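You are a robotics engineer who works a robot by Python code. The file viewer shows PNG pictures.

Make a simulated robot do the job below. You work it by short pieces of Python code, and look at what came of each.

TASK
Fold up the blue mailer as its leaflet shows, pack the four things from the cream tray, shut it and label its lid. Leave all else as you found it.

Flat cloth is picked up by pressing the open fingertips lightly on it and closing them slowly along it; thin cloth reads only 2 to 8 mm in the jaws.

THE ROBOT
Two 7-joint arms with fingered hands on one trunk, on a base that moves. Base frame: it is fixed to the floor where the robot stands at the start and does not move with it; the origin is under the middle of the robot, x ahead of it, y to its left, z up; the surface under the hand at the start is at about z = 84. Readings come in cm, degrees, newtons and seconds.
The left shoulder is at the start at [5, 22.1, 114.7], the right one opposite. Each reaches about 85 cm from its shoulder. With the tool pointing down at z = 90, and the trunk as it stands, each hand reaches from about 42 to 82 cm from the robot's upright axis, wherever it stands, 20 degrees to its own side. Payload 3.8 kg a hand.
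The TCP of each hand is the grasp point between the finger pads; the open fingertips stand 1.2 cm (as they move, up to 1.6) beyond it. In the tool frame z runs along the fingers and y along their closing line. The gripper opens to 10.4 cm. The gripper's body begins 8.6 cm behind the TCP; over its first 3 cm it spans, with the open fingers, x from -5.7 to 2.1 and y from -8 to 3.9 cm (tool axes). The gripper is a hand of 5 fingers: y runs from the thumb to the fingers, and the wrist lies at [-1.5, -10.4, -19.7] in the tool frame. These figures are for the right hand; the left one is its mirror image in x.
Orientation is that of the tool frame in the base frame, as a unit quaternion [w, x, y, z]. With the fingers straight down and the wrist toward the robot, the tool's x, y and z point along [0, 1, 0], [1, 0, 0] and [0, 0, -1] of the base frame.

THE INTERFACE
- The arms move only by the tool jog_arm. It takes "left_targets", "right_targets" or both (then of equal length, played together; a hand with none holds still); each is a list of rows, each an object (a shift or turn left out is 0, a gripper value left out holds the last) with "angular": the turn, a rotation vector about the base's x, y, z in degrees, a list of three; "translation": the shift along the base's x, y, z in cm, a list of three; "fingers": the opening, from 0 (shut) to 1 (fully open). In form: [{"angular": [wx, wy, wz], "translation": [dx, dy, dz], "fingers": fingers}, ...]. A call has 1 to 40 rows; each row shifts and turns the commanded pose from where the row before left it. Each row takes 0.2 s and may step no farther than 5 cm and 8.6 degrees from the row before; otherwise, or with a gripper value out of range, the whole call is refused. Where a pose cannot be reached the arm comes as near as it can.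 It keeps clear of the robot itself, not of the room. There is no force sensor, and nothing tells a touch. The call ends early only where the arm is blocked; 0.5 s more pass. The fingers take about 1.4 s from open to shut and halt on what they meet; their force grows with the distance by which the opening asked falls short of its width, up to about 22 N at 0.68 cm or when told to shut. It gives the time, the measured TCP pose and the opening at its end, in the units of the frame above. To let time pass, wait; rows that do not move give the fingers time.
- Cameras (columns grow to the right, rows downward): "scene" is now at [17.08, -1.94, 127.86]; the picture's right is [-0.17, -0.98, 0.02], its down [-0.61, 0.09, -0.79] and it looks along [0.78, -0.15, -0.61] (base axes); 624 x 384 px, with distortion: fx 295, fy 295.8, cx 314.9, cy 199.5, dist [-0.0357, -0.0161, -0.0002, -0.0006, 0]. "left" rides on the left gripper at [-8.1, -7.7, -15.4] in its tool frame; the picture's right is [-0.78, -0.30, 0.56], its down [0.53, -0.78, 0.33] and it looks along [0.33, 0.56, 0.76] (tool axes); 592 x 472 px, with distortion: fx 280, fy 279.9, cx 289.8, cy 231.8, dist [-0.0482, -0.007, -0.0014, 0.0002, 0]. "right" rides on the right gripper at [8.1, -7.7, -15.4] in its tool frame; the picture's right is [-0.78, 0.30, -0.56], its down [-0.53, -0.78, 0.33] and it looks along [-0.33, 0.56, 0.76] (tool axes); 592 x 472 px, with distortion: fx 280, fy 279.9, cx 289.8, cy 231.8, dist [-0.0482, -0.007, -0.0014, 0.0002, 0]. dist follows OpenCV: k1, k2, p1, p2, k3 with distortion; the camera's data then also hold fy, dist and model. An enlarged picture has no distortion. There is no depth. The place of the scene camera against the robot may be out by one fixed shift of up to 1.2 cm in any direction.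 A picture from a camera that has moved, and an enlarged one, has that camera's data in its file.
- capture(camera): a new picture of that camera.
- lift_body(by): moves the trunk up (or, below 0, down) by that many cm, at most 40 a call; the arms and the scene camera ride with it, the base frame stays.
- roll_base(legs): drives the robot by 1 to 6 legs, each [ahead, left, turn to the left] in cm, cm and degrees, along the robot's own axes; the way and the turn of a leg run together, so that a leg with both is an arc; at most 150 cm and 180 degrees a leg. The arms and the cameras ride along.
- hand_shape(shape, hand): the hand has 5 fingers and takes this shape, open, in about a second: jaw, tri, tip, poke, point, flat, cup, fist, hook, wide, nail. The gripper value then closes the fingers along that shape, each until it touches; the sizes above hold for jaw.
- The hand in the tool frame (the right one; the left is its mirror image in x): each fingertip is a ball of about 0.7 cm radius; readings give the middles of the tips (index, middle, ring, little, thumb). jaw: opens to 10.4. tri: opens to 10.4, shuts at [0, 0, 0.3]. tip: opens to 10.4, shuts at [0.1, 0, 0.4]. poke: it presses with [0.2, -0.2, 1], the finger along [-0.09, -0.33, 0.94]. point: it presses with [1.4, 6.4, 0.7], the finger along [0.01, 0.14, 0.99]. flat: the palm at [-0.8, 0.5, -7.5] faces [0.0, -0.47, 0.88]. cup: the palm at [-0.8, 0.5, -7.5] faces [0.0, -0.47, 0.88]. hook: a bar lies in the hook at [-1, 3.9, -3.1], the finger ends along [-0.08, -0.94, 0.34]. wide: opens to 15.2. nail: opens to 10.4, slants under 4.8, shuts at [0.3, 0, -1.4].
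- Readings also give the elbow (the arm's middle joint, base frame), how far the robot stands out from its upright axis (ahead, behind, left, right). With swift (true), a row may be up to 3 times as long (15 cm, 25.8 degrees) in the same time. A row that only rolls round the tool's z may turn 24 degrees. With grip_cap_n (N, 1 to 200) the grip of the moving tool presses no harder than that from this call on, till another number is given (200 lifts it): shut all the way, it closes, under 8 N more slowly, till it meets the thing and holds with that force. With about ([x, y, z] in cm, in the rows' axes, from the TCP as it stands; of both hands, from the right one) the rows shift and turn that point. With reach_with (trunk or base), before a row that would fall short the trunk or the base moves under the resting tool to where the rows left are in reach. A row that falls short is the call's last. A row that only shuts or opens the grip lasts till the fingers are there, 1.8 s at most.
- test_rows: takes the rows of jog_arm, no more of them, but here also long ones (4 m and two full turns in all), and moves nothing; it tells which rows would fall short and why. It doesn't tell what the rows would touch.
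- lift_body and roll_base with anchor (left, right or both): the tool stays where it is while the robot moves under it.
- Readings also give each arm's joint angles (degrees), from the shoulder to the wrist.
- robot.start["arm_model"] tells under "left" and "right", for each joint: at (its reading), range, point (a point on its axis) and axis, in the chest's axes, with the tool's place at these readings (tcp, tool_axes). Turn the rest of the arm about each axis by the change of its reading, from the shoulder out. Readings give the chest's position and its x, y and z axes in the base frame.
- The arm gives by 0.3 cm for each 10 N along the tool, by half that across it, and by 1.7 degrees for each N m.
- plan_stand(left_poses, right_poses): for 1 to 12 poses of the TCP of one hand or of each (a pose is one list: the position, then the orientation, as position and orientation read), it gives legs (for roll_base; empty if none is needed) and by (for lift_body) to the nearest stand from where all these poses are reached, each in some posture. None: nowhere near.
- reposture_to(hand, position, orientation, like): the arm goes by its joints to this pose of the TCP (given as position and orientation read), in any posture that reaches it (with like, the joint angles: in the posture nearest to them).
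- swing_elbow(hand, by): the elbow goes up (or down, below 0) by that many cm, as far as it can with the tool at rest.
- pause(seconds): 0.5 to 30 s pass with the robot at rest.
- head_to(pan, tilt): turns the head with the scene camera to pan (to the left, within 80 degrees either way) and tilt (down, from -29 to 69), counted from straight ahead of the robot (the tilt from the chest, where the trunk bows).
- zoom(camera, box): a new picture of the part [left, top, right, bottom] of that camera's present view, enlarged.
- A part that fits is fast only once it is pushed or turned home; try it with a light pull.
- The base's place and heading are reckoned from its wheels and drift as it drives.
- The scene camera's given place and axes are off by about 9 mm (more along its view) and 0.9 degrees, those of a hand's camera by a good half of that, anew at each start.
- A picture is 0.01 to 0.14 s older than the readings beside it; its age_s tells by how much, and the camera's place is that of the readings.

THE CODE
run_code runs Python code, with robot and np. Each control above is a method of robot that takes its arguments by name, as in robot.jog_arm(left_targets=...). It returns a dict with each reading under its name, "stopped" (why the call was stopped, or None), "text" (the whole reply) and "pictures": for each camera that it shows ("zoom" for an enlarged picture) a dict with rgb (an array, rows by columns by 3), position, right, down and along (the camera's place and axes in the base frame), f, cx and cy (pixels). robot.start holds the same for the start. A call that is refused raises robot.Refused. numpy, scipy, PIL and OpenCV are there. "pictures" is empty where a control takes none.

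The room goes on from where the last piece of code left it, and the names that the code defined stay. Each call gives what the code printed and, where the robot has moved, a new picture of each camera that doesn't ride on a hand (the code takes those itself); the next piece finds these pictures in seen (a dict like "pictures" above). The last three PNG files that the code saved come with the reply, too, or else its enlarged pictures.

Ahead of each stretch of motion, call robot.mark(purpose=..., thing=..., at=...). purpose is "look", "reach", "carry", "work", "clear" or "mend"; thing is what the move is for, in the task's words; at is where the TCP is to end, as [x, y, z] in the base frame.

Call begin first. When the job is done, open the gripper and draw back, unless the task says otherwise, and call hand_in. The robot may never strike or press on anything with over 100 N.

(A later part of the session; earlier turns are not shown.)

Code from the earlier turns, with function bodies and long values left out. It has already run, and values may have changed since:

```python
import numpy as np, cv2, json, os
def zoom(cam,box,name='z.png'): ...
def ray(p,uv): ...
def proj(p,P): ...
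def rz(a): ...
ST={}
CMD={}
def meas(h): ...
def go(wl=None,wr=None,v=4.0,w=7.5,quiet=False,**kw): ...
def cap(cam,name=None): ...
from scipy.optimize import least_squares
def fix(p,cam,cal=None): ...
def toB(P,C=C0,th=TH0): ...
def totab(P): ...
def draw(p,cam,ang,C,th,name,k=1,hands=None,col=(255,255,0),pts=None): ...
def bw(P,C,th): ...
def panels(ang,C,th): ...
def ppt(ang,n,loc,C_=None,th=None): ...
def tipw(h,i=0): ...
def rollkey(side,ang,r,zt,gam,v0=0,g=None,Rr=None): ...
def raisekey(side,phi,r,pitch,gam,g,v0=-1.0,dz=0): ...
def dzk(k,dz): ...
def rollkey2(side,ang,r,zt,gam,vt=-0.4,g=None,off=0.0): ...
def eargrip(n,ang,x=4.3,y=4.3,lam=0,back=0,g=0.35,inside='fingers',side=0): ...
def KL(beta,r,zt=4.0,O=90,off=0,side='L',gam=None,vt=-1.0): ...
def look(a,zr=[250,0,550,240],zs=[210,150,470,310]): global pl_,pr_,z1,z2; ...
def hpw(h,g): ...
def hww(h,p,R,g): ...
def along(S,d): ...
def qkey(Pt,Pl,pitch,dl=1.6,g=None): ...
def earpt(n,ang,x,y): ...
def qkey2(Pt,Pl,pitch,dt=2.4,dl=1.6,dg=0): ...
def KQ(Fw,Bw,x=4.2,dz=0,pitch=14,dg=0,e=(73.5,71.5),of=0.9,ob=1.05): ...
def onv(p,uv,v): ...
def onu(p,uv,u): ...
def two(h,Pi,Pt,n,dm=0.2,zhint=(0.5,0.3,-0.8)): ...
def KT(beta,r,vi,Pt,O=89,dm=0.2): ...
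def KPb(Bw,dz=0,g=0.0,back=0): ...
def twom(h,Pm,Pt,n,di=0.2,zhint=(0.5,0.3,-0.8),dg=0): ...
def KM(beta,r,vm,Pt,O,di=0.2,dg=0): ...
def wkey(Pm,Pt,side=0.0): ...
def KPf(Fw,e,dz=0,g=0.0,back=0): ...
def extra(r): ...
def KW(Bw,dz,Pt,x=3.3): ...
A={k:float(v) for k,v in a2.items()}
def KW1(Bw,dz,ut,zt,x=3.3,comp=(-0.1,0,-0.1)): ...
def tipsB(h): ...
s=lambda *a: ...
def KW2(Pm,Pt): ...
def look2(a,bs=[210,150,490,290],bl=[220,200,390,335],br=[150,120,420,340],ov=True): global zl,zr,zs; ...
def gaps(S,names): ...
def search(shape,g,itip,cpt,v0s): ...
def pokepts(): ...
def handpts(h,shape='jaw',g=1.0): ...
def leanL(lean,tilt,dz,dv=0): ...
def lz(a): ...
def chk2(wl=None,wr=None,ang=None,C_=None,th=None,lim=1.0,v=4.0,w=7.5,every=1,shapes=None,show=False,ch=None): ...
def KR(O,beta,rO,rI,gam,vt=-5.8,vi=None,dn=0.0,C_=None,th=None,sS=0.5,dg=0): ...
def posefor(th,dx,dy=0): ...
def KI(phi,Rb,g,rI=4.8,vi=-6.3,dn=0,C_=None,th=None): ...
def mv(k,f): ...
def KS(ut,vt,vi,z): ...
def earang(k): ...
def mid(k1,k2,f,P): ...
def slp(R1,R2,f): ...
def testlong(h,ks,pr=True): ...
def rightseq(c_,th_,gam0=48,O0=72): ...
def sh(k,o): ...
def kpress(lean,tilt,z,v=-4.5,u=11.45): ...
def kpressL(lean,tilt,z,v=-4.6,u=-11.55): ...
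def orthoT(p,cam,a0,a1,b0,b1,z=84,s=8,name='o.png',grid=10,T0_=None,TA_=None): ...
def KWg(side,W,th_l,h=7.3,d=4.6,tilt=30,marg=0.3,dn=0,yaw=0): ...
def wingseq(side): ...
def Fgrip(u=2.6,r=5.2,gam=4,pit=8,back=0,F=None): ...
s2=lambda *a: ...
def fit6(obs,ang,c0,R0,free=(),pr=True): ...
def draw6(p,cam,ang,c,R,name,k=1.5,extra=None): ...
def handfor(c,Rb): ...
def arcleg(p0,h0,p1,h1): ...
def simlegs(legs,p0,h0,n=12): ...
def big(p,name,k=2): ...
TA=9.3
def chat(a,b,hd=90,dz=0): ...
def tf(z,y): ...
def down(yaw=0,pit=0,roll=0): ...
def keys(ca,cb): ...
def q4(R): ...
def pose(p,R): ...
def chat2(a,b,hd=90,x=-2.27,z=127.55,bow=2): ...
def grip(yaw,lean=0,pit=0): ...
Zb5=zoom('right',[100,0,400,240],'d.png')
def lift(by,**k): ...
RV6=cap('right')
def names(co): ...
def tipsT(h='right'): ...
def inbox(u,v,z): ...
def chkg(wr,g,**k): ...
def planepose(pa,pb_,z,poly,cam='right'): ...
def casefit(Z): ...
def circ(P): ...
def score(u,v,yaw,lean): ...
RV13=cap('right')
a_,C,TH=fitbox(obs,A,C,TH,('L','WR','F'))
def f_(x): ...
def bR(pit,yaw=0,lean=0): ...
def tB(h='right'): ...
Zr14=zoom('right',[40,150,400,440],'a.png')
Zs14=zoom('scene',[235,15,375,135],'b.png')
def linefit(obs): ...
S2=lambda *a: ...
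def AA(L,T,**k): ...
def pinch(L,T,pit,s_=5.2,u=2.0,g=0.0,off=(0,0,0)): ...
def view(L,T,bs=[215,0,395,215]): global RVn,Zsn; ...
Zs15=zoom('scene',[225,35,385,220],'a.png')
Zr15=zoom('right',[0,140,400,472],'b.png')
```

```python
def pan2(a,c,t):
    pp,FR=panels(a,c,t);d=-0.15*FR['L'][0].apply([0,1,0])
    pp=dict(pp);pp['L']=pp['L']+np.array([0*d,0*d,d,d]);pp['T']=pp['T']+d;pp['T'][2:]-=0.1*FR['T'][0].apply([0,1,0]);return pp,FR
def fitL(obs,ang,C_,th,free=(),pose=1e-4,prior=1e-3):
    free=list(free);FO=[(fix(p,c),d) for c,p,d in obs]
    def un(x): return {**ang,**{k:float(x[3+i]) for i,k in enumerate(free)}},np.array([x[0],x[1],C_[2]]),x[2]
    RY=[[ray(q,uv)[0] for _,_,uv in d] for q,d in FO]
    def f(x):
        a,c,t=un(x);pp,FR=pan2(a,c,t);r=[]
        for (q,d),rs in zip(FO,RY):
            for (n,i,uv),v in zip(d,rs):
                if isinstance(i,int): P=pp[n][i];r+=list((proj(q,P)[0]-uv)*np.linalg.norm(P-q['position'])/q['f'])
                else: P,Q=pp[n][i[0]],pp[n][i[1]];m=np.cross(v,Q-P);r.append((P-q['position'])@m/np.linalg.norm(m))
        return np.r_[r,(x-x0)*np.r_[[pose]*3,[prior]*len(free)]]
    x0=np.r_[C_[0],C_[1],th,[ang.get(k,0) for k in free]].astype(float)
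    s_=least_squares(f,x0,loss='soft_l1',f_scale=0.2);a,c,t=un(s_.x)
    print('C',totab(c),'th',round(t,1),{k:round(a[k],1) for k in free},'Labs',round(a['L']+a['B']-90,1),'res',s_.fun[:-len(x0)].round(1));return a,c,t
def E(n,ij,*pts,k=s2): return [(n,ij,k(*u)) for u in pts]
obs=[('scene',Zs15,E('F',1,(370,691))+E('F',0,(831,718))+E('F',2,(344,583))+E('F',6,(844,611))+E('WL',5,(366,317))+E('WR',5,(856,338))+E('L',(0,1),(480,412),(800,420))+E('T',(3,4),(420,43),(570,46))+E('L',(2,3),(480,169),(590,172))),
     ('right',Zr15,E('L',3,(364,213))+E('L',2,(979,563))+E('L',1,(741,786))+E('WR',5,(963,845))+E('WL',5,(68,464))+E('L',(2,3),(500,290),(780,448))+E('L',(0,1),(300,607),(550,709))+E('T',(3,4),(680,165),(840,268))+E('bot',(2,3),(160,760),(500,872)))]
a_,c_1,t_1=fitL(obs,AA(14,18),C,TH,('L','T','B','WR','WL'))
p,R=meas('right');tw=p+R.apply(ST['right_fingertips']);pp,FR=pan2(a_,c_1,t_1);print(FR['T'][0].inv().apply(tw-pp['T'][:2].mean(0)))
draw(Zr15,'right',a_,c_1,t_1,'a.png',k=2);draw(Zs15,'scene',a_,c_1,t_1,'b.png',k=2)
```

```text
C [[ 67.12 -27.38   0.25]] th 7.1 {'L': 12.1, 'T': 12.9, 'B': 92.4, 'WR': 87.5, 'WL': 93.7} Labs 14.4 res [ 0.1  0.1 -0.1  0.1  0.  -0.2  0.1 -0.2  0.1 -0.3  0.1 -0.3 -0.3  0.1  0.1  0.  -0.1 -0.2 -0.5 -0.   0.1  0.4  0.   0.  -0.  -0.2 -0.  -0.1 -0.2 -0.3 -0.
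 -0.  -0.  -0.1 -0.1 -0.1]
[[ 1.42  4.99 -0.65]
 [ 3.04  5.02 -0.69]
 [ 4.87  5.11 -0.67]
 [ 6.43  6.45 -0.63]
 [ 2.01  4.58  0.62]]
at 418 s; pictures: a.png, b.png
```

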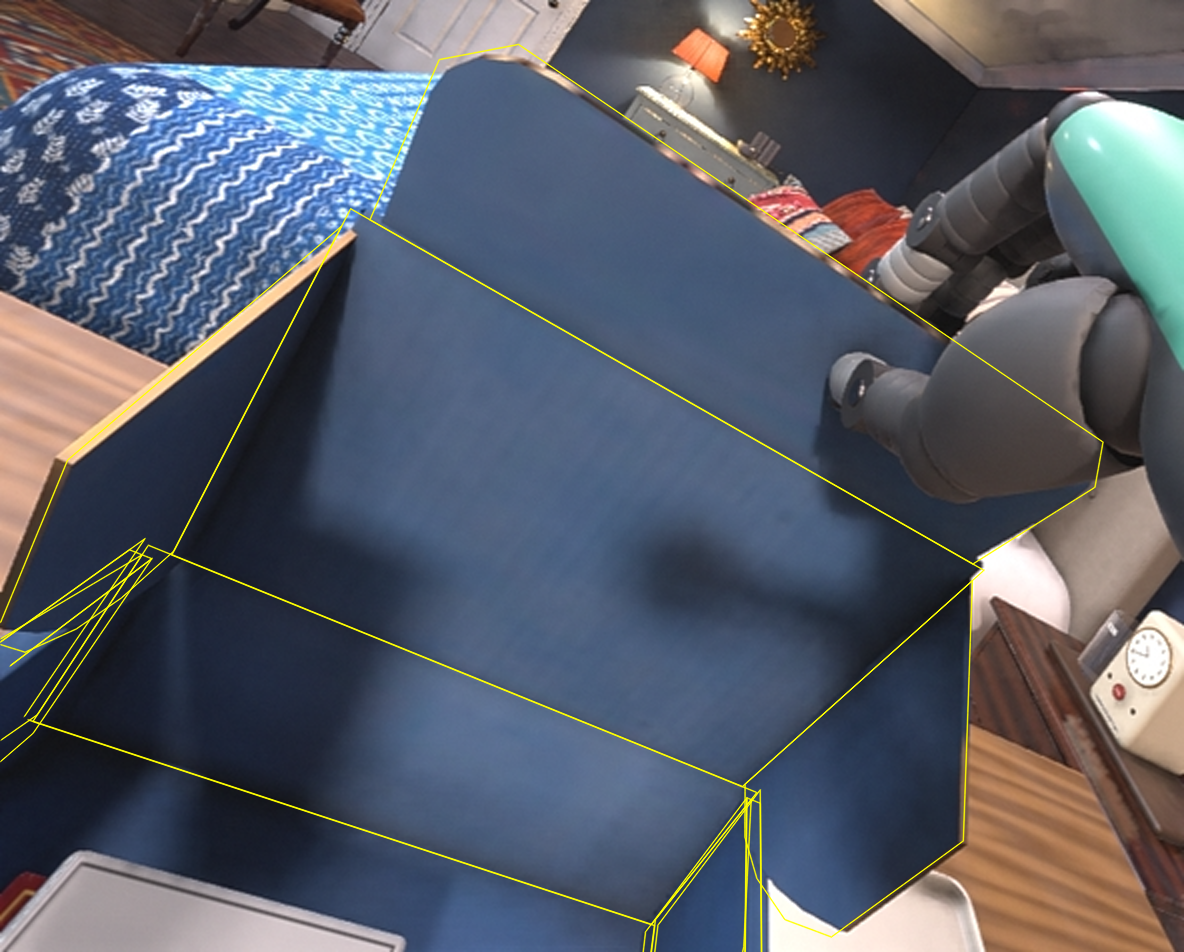

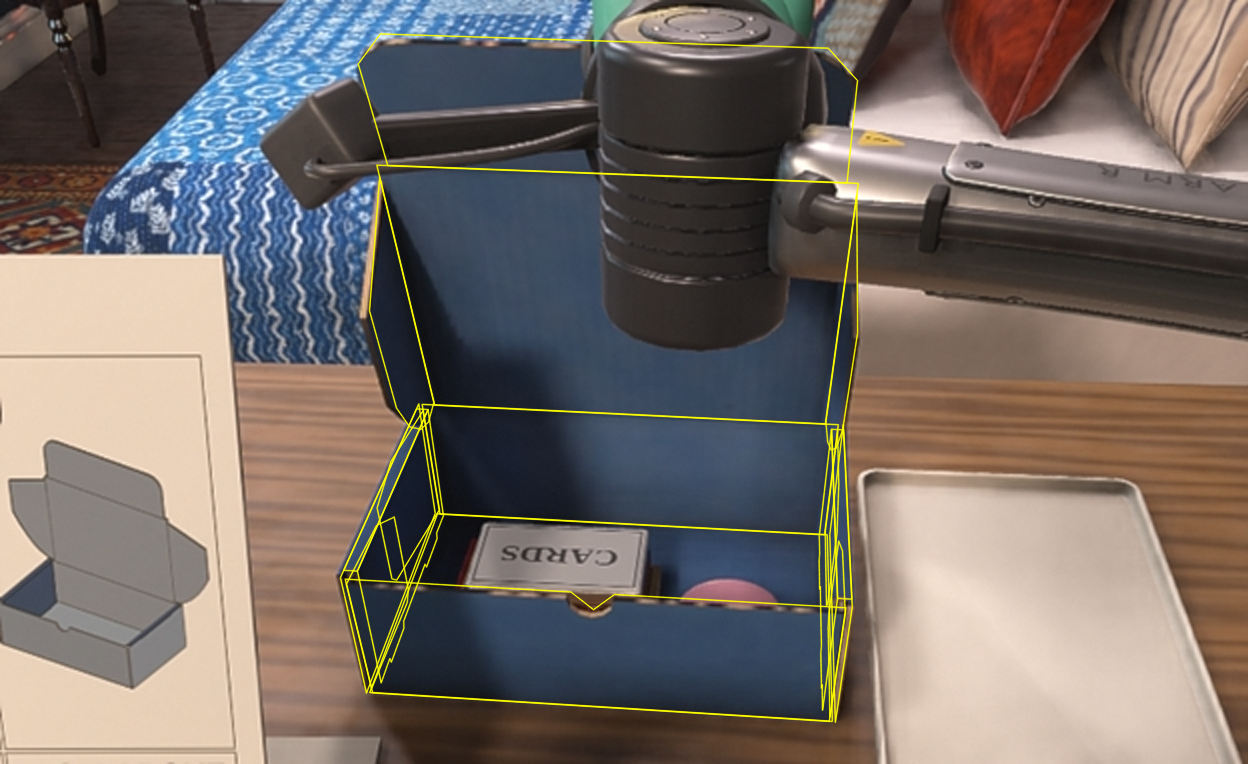

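```python
z1=zoom('scene',[335,105,375,160],'a.png');big(z1,'a.png',1.5)
z2=zoom('scene',[238,105,278,160],'b.png');big(z2,'b.png',1.5)
z3=zoom('right',[205,410,300,472],'c.png');big(z3,'c.png',1.5)
```

```text
at 418 s; pictures: a.png, b.png, c.png
```

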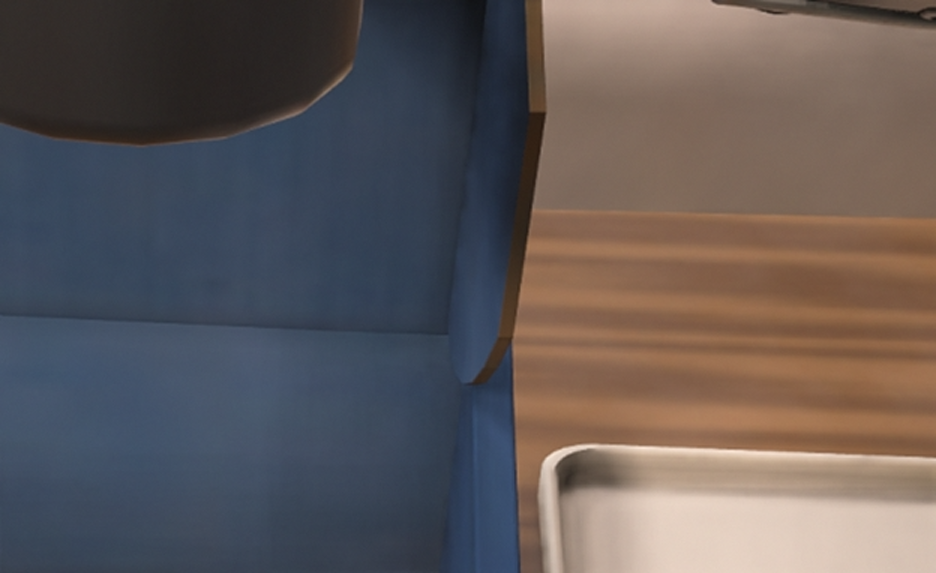

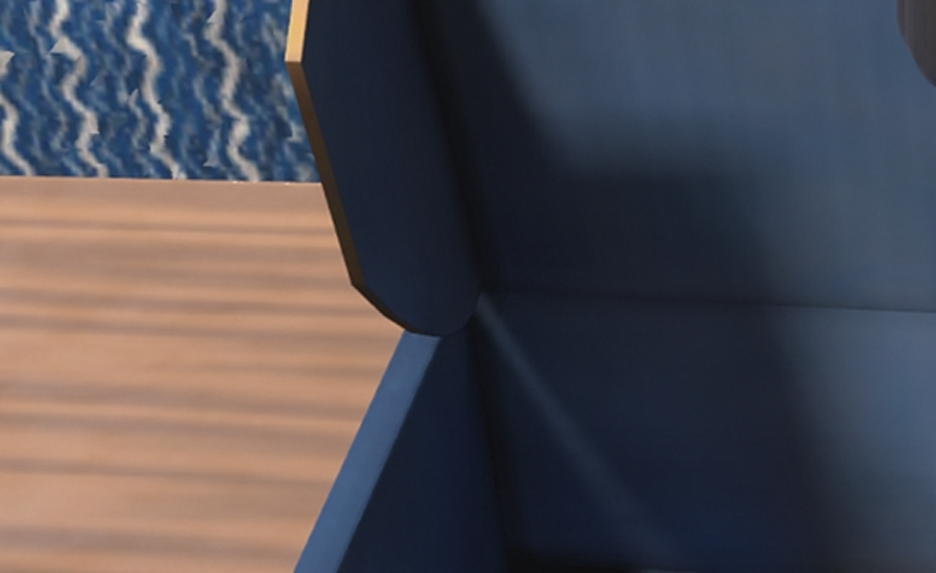

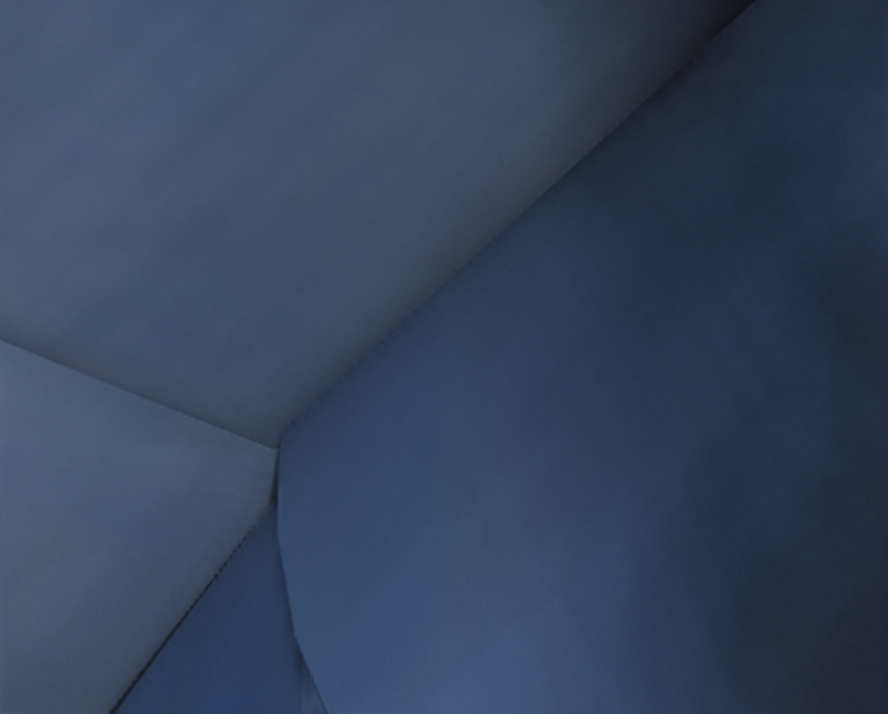

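```python
C,TH=c_1,t_1;A.update(B=92.4,WL=92);YH=11.0-TA
def pinch(L,T,pit,s_=4.75,u=2.05,g=0.0,off=(0,0,0),yaw=None):
    a=AA(L,T);P=ppt(a,'T',[u,s_,-0.13]);P=P-0.15*rz(TH).apply([0,-np.sin(np.radians(L)),np.cos(np.radians(L))]);R=grip(YH if yaw is None else yaw,0,pit)
    return (P-R.apply([0,-0.12,0.28])+rz(TH).apply(off),R,g)
print(toB(CMD['right'][0],C,TH),toB(meas('right')[0],C,TH),toB(pinch(8,42,64)[0],C,TH),toB(pinch(7,55,72)[0],C,TH))
go(None,[pinch(8,42,64,yaw=YH-1.5)+(3,)],grip_cap_n=22)
view(8,42)
```

```text
[[ 2.24  1.82 25.6 ]] [[ 2.08  1.45 26.24]] [[ 2.06  1.69 25.48]] [[ 2.07  1.33 24.68]]
left [ 65.06 -48.41  78.64] err [ 0.02 -0.14  0.08] rot err [ 0.  -0.1 -0. ] w 0.0 J [15.0, 110.4, -95.2, 129.8, -74.8, -70.3, 159.1] elb [61.91, -69.3, 121.86]
right [ 98.5    0.75 110.12] err [ 0.05 -0.14  0.39] rot err [ 0.  -0.3  0.5] w 0.11 J [94.5, 19.8, -94.4, 93.5, -16.7, -74.8, 98.5] elb [135.4, -27.46, 112.34]
t 419.0 chest [112.17, -64.39, 115.17] base [112.42, -65.18, 99.1] stopped None
at 419 s; pictures: scene, a.png, b.png
```

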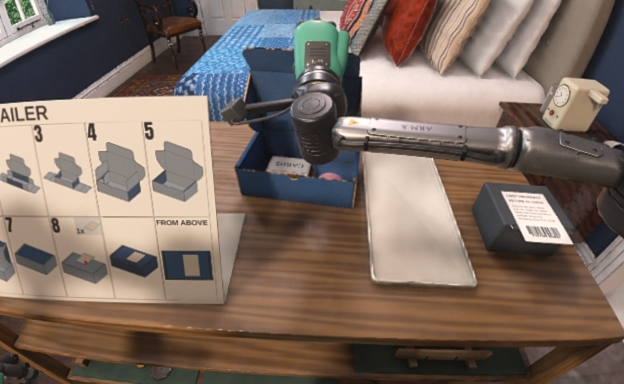

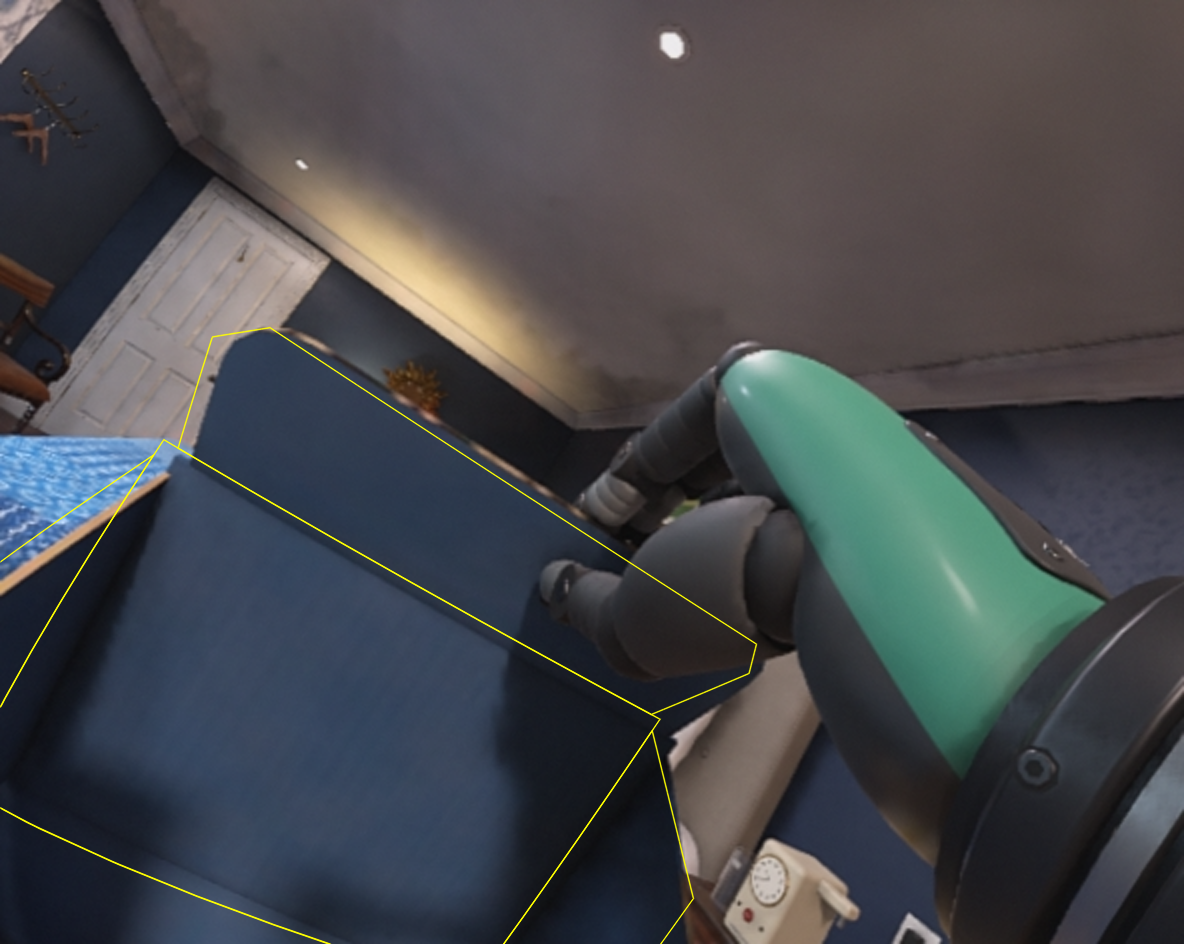

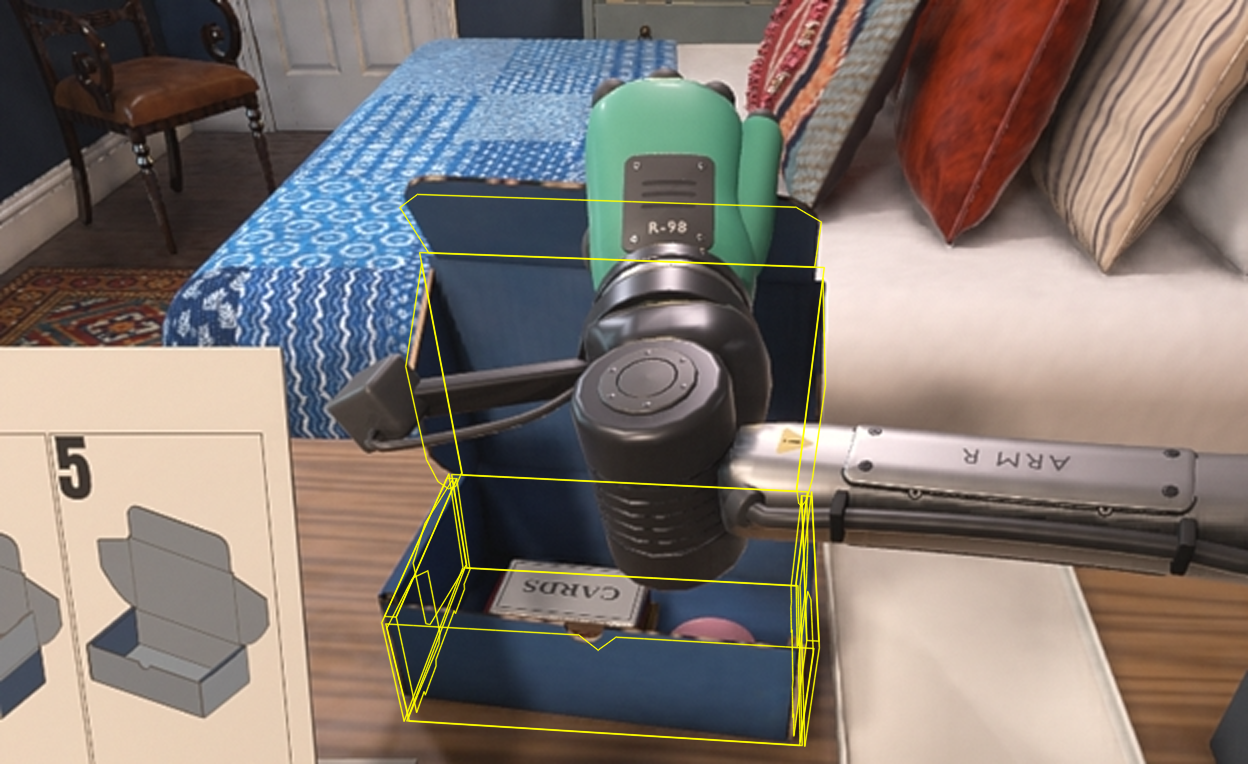

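```python
Zs15=zoom('scene',[225,35,385,220],'a.png');big(Zs15,'a.png');Zr15=zoom('right',[0,140,400,472],'b.png');big(Zr15,'b.png');print(ST['right_fingertips'])
```

```text
[[0.13, 0.5, 0.38], [-1.07, 0.56, 0.33], [-2.76, 0.46, -0.01], [-4.32, 0.79, -1.22], [-0.14, -0.75, 0.22]]
at 419 s; pictures: a.png, b.png
```

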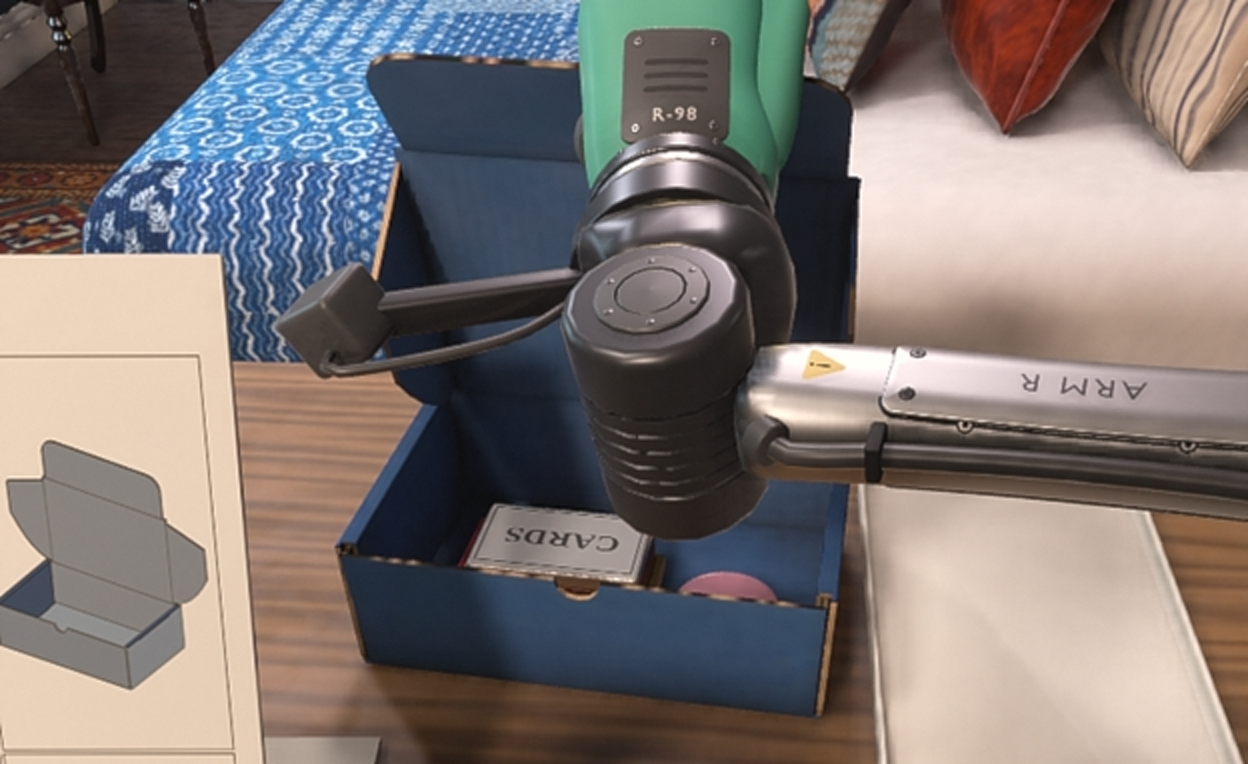

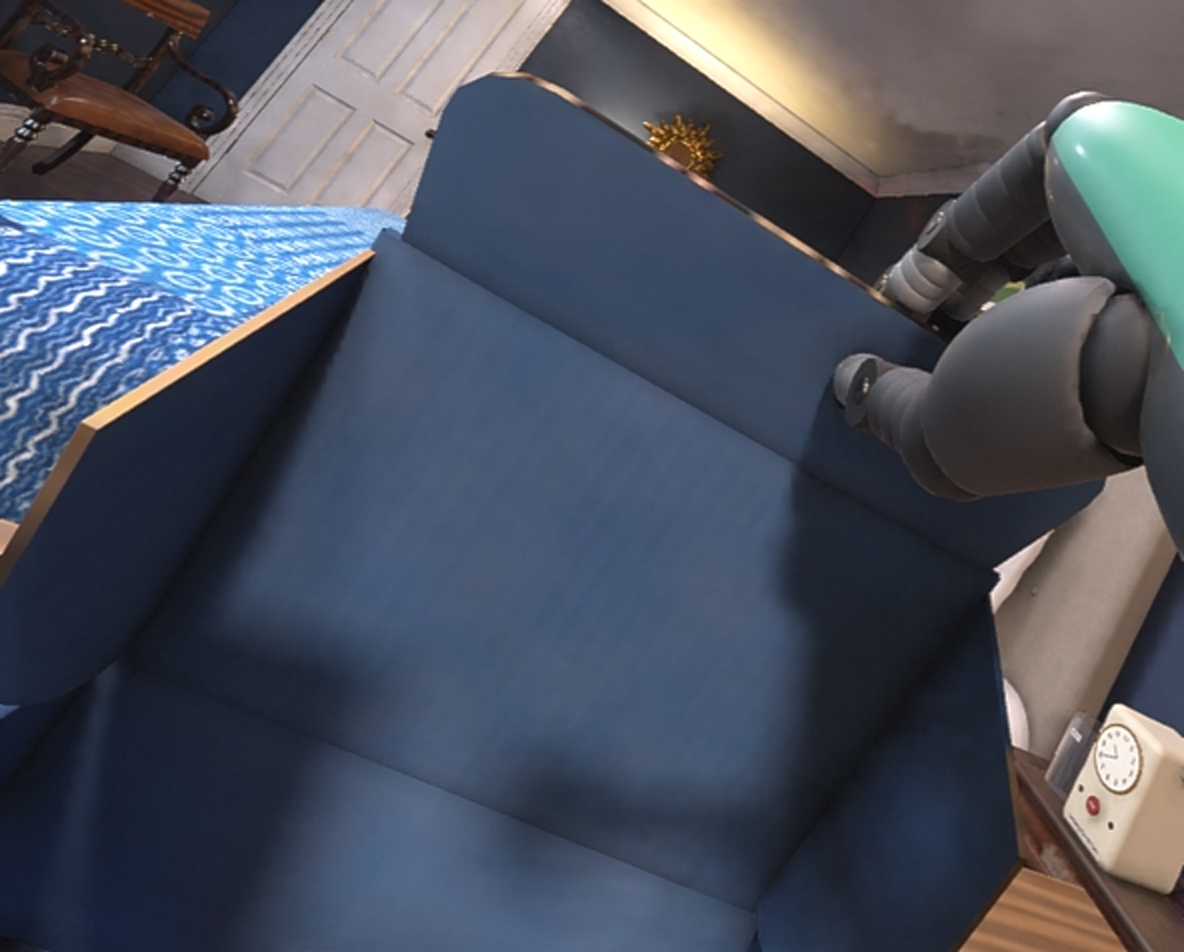

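```python
obs=[('scene',Zs15,E('F',1,(368,661))+E('F',0,(816,716))+E('F',2,(342,554))+E('F',6,(826,608))+E('L',3,(398,151))+E('L',2,(859,179))+E('L',(0,1),(500,399),(560,404))+E('T',(3,4),(420,58),(570,65))+E('L',(2,3),(480,155),(570,160))),
     ('right',Zr15,E('L',3,(384,231))+E('L',2,(998,574))+E('L',1,(756,911))+E('WR',5,(1019,865))+E('WL',5,(93,429))+E('L',(2,3),(550,323),(780,455))+E('L',(0,1),(330,746),(600,852))+E('T',(3,4),(680,166),(840,272)))]
a_,c_1,t_1=fitL(obs,AA(12,30),C,TH,('L','T','B','WR','WL'))
def tipsF(a,c,t,n='T'):
    p,R=meas('right');tw=p+R.apply(ST['right_fingertips']);pp,FR=pan2(a,c,t);return FR[n][0].inv().apply(tw-pp[n][:2].mean(0))
print(tipsF(a_,c_1,t_1))
a6,c6,R6=fit6([(c,p,[(n,i,uv) for n,i,uv in d if isinstance(i,int)]) for c,p,d in obs],a_,c_1,rz(t_1),('L',));print(totab(c6))
draw(Zr15,'right',a_,c_1,t_1,'a.png',k=2);draw(Zs15,'scene',a_,c_1,t_1,'b.png',k=2)
```

```text
C [[ 67.14 -26.35   0.25]] th 2.4 {'L': 10.5, 'T': 25.0, 'B': 93.5, 'WR': 87.9, 'WL': 93.1} Labs 14.0 res [ 0.1  0.2 -0.1  0.1  0.  -0.1  0.2 -0.1 -0.2  0.   0.2  0.2 -0.3 -0.3  0.  -0.  -0.1 -0.2 -0.4 -0.1  0.   0.3 -0.   0.1  0.1 -0.5  0.1 -0.3 -0.2 -0.1 -0.1
 -0.  -0.   0. ]
[[ 1.85  4.99 -0.76]
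 [ 3.04  4.96 -0.92]
 [ 4.76  5.09 -0.87]
 [ 6.43  6.2  -0.83]
 [ 2.21  4.58  0.41]]
C [96.48  0.33 84.1 ] ypr [ 1.7  0.7 -0.2] {'L': 10.7} res [ 0.2  0.1 -0.1  0.1  0.1 -0.1  0.  -0.1 -0.2 -0.   0.2  0.2 -0.3 -0.1  0.1  0.4  0.   0.  -0.1 -0.3  0.  -0.1]
[[ 67.2 -26.    0.1]]
at 419 s; pictures: a.png, b.png
```

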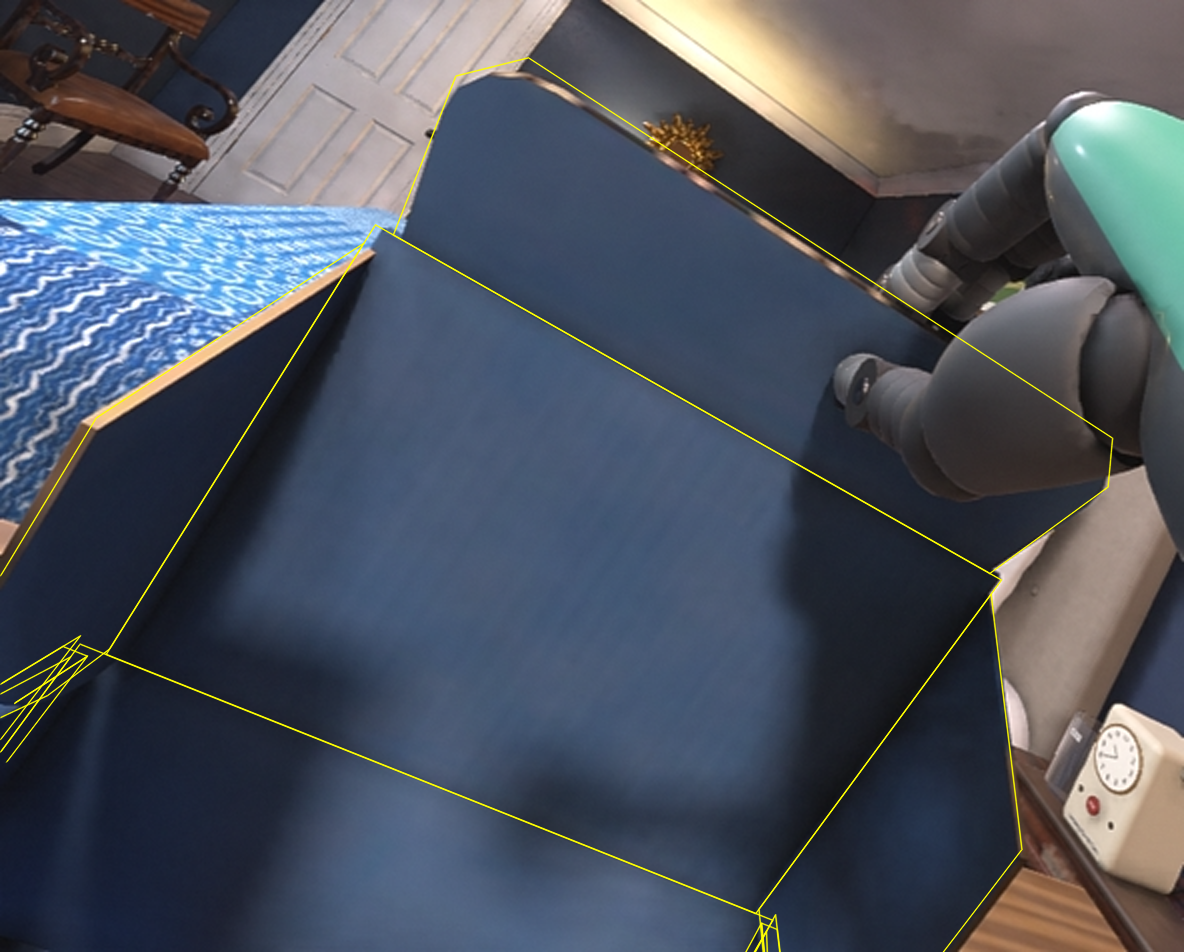

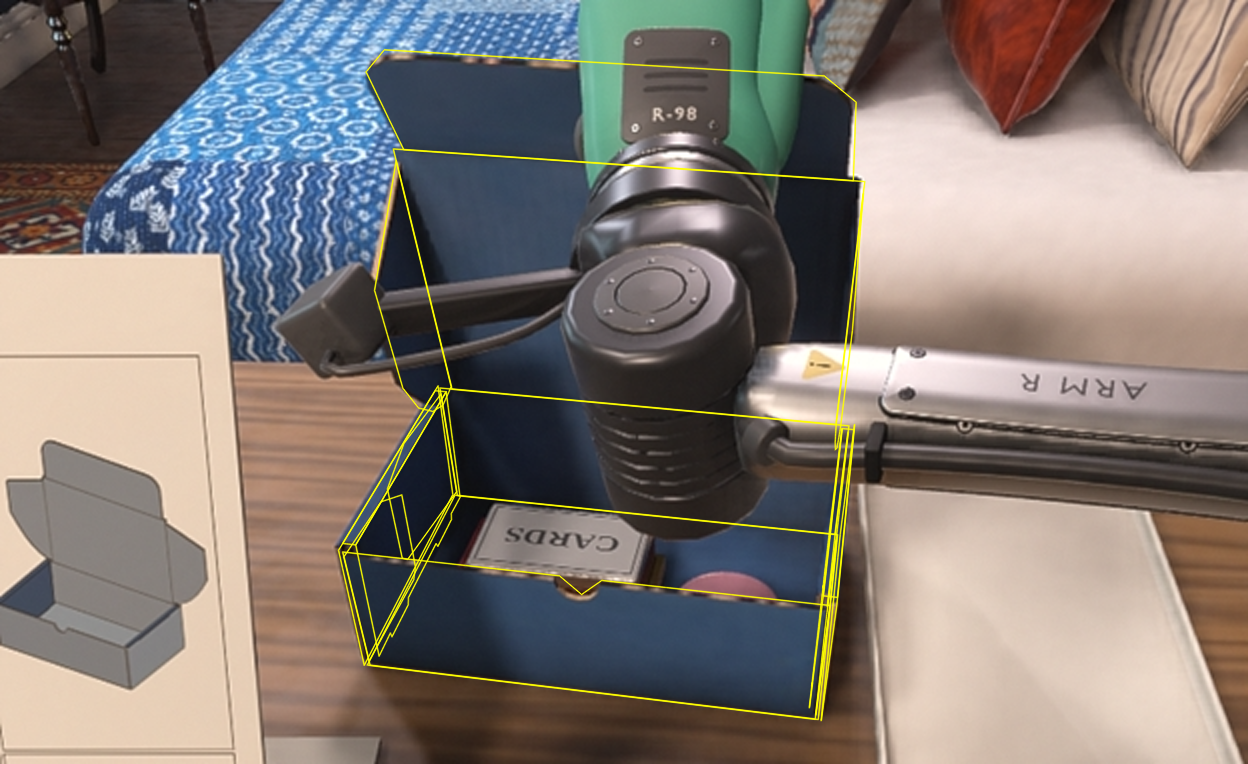

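```python
C,TH=c_1,t_1;A.update(B=93.2)
ks=[pinch(10,42,70,u=2.2,yaw=-0.5)+(2,),pinch(6,60,77,u=2.2,yaw=-1.5)+(2,),pinch(4,76,82,u=2.2,yaw=-2.5)+(2,)]
print(toB(CMD['right'][0],C,TH),[toB(k[0],C,TH).round(1) for k in ks])
chk2(None,ks,ang=AA(4,76),lim=2.5)
go(None,ks)
view(4,76)
```

```text
[[ 2.01  0.83 25.48]] [array([[ 2.2,  0.9, 25.3]]), array([[ 2.2,  1.3, 24.4]]), array([[ 2.2,  1.4, 23.3]])]
0 right [ 98.6   1.  109.6]  board:2.2(cam) T:-0.5(thumb7)
1 right [ 98.7   1.  109.5]  board:2.1(cam) T:-0.8(thumb7)
2 right [ 98.7   1.2 109.1]  board:2.2(cam) T:-0.8(thumb7)
3 right [ 98.6   1.4 108.6]  board:2.5(cam) T:-0.7(thumb8)
4 right [ 98.6   1.4 108.1]  T:-0.5(thumb9)
5 right [ 98.6   1.5 107.6] [  89.   14. -103.   82.  -40.  -83.  113.] T:-0.2(idx9)
left [ 65.07 -48.4   78.63] err [ 0.03 -0.13  0.07] rot err [-0.1 -0.1 -0. ] w 0.0 J [15.0, 110.6, -95.2, 130.0, -74.9, -70.3, 159.2] elb [61.91, -69.3, 121.86]
right [ 98.62   1.23 107.93] err [-0.02 -0.28  0.37] rot err [ 0.4 -0.1  0.1] w 0.03 J [89.1, 14.2, -102.5, 82.4, -40.2, -83.0, 112.3] elb [132.92, -28.0, 109.21]
t 420.8 chest [112.12, -64.27, 115.11] base [112.43, -65.19, 99.1] stopped None
at 421 s; pictures: scene, a.png, b.png
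```

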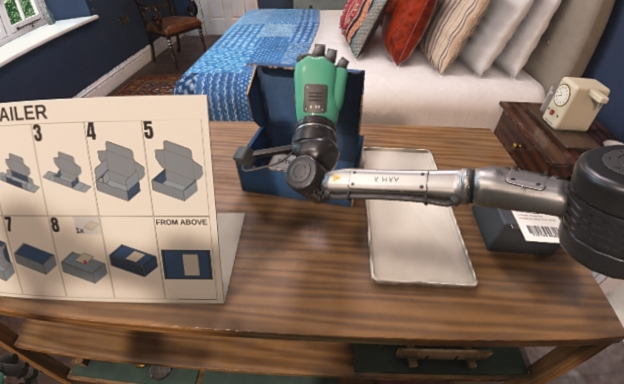

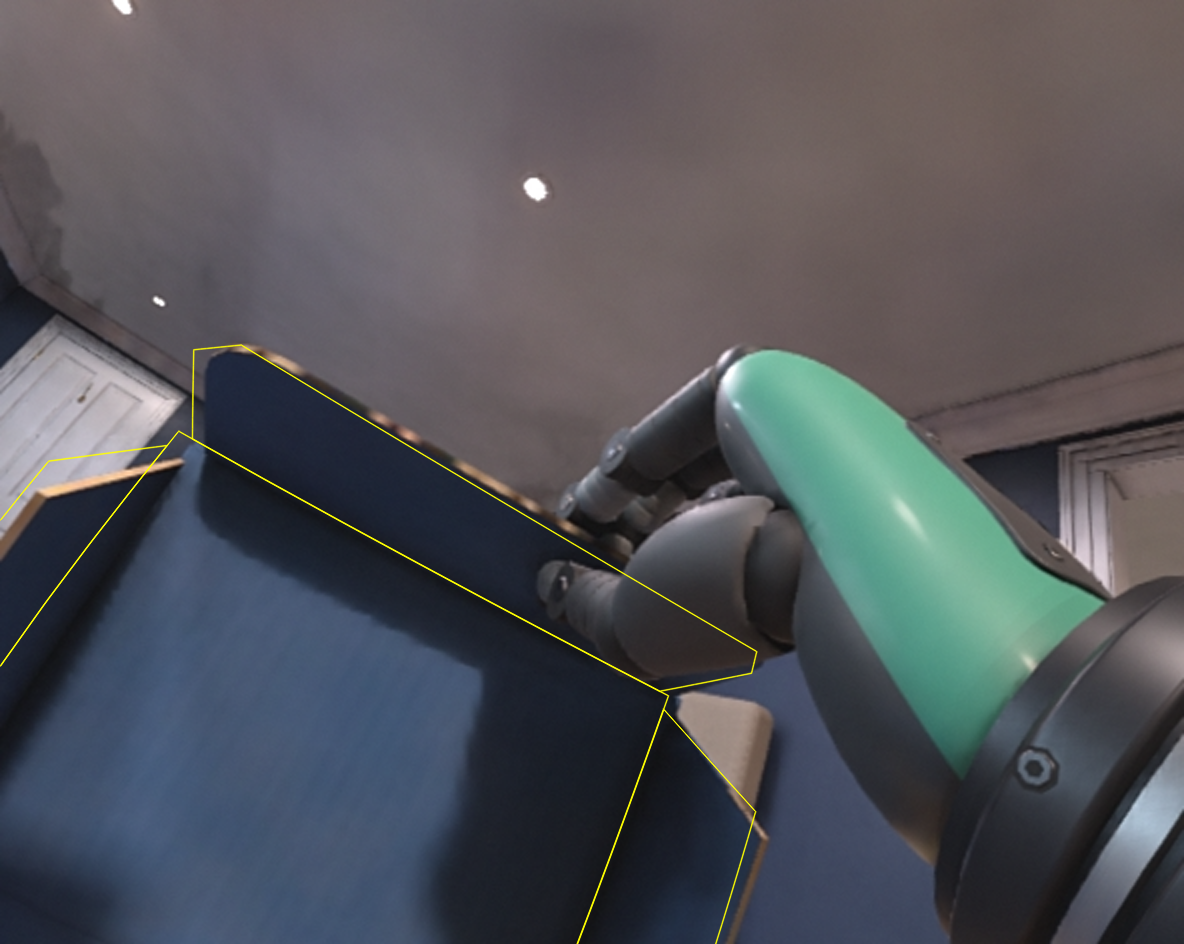

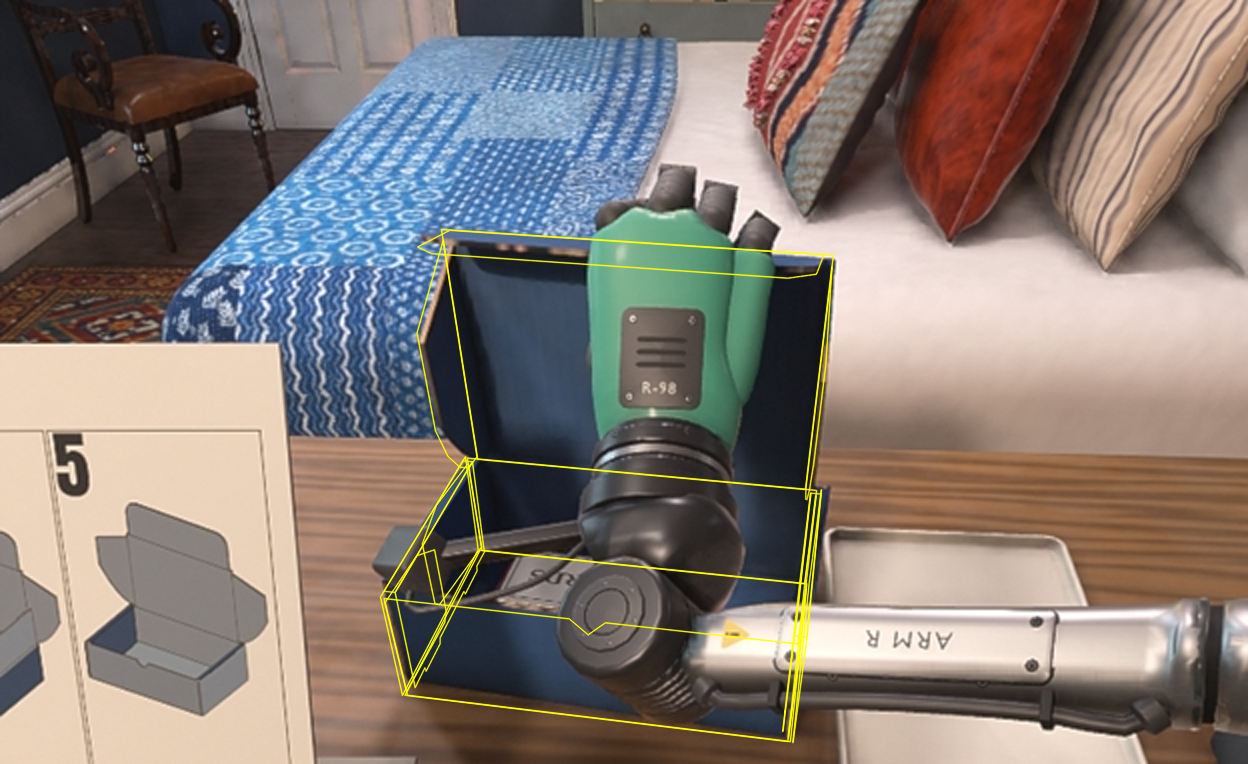

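```python
Zs15=zoom('scene',[225,45,385,220],'a.png');big(Zs15,'a.png');Zr15=zoom('right',[0,140,400,472],'b.png');big(Zr15,'b.png');print(ST['right_fingertips'])
```

```text
[[0.56, 0.52, 0.38], [-1.13, 0.49, 0.34], [-2.76, 0.46, -0.01], [-4.33, 0.6, -1.18], [0.01, -0.65, 0.2]]
at 421 s; pictures: a.png, b.png
```

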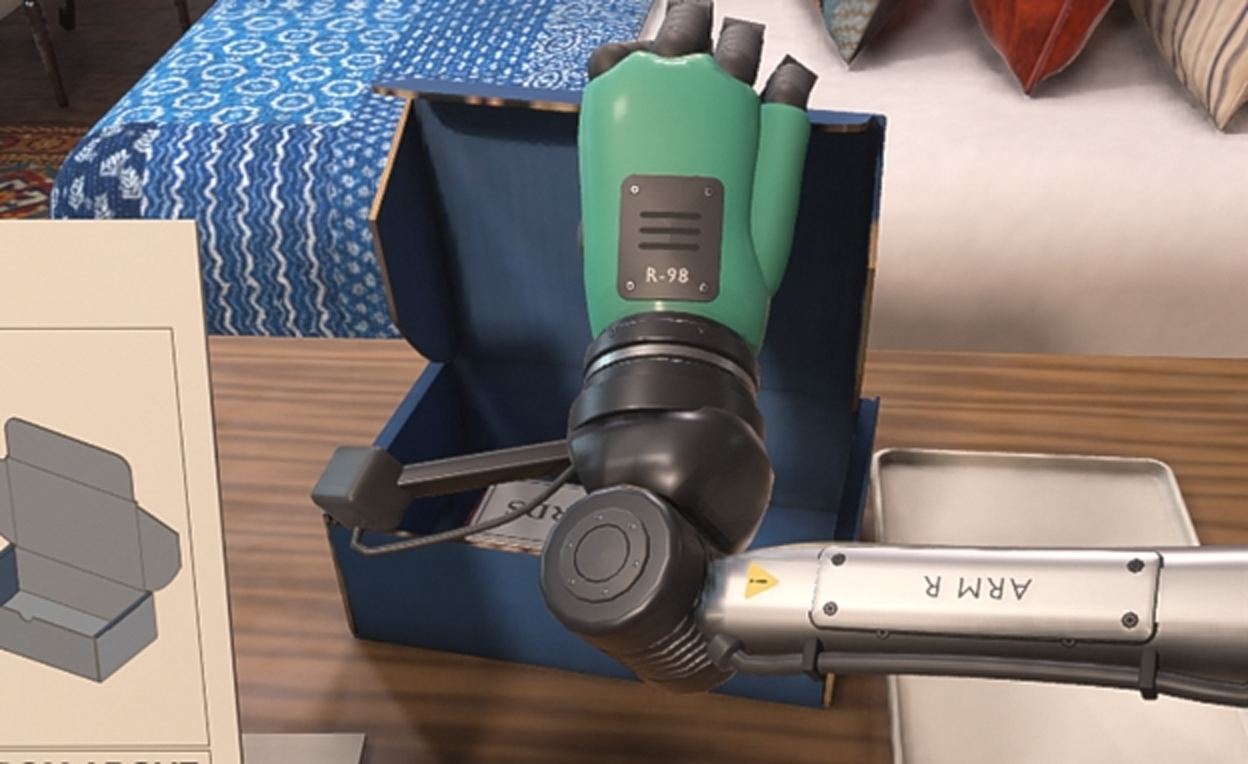

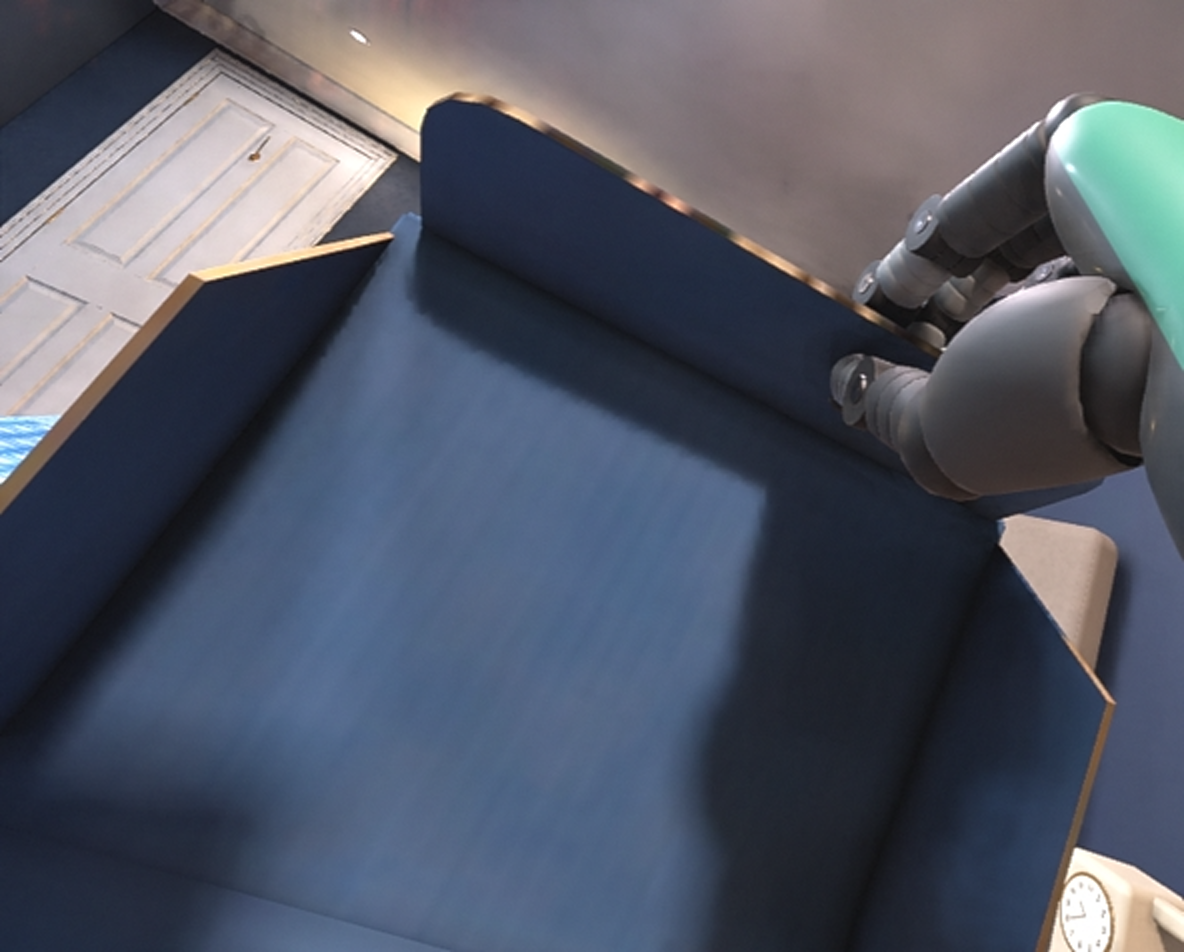

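```python
obs=[('scene',Zs15,E('F',1,(357,637))+E('F',0,(824,708))+E('F',2,(328,524))+E('L',2,(885,117))+E('WL',5,(374,217))+E('L',(0,1),(500,363),(560,369),(800,392))+E('T',(3,4),(440,97),(560,107),(830,128))+E('SR',0,(878,399))),
     ('right',Zr15,E('L',3,(410,214))+E('L',2,(1003,526))+E('WR',5,(1112,703))+E('WL',5,(196,277))+E('L',(2,3),(550,296),(780,414))+E('L',(0,1),(200,880),(420,942))+E('T',(3,4),(680,207),(820,289)))]
a_,c_1,t_1=fitL(obs,AA(8,68),C,TH,('L','T','B','WR','WL'))
print(tipsF(a_,c_1,t_1));print('corners',totab(bw([[12.05,7.9,0],[12.05,-8,0],[-12.05,-8,0]],c_1,t_1)))
```

```text
C [[ 67.36 -25.58   0.25]] th 0.4 {'L': 4.8, 'T': 66.1, 'B': 93.3, 'WR': 85.2, 'WL': 92.4} Labs 8.0 res [ 0.1  0.2 -0.  -0.   0.1 -0.2  0.2  0.2 -0.  -0.1 -0.3 -0.2 -0.  -0.1 -0.  -0.1 -0.2  0.2 -0.6 -0.1 -0.   0.2  0.1 -0.2  0.1 -0.2  0.  -0.   0.  -0.   0.1
  0.1]
[[ 1.45  4.88 -0.75]
 [ 3.13  4.73 -0.77]
 [ 4.79  4.89 -0.74]
 [ 6.48  5.89 -0.77]
 [ 2.03  4.83  0.42]]
corners [[ 80.49 -19.64   0.25]
 [ 78.02 -35.35   0.25]
 [ 54.21 -31.61   0.25]]
at 421 s; pictures: none, as the robot has not moved
```

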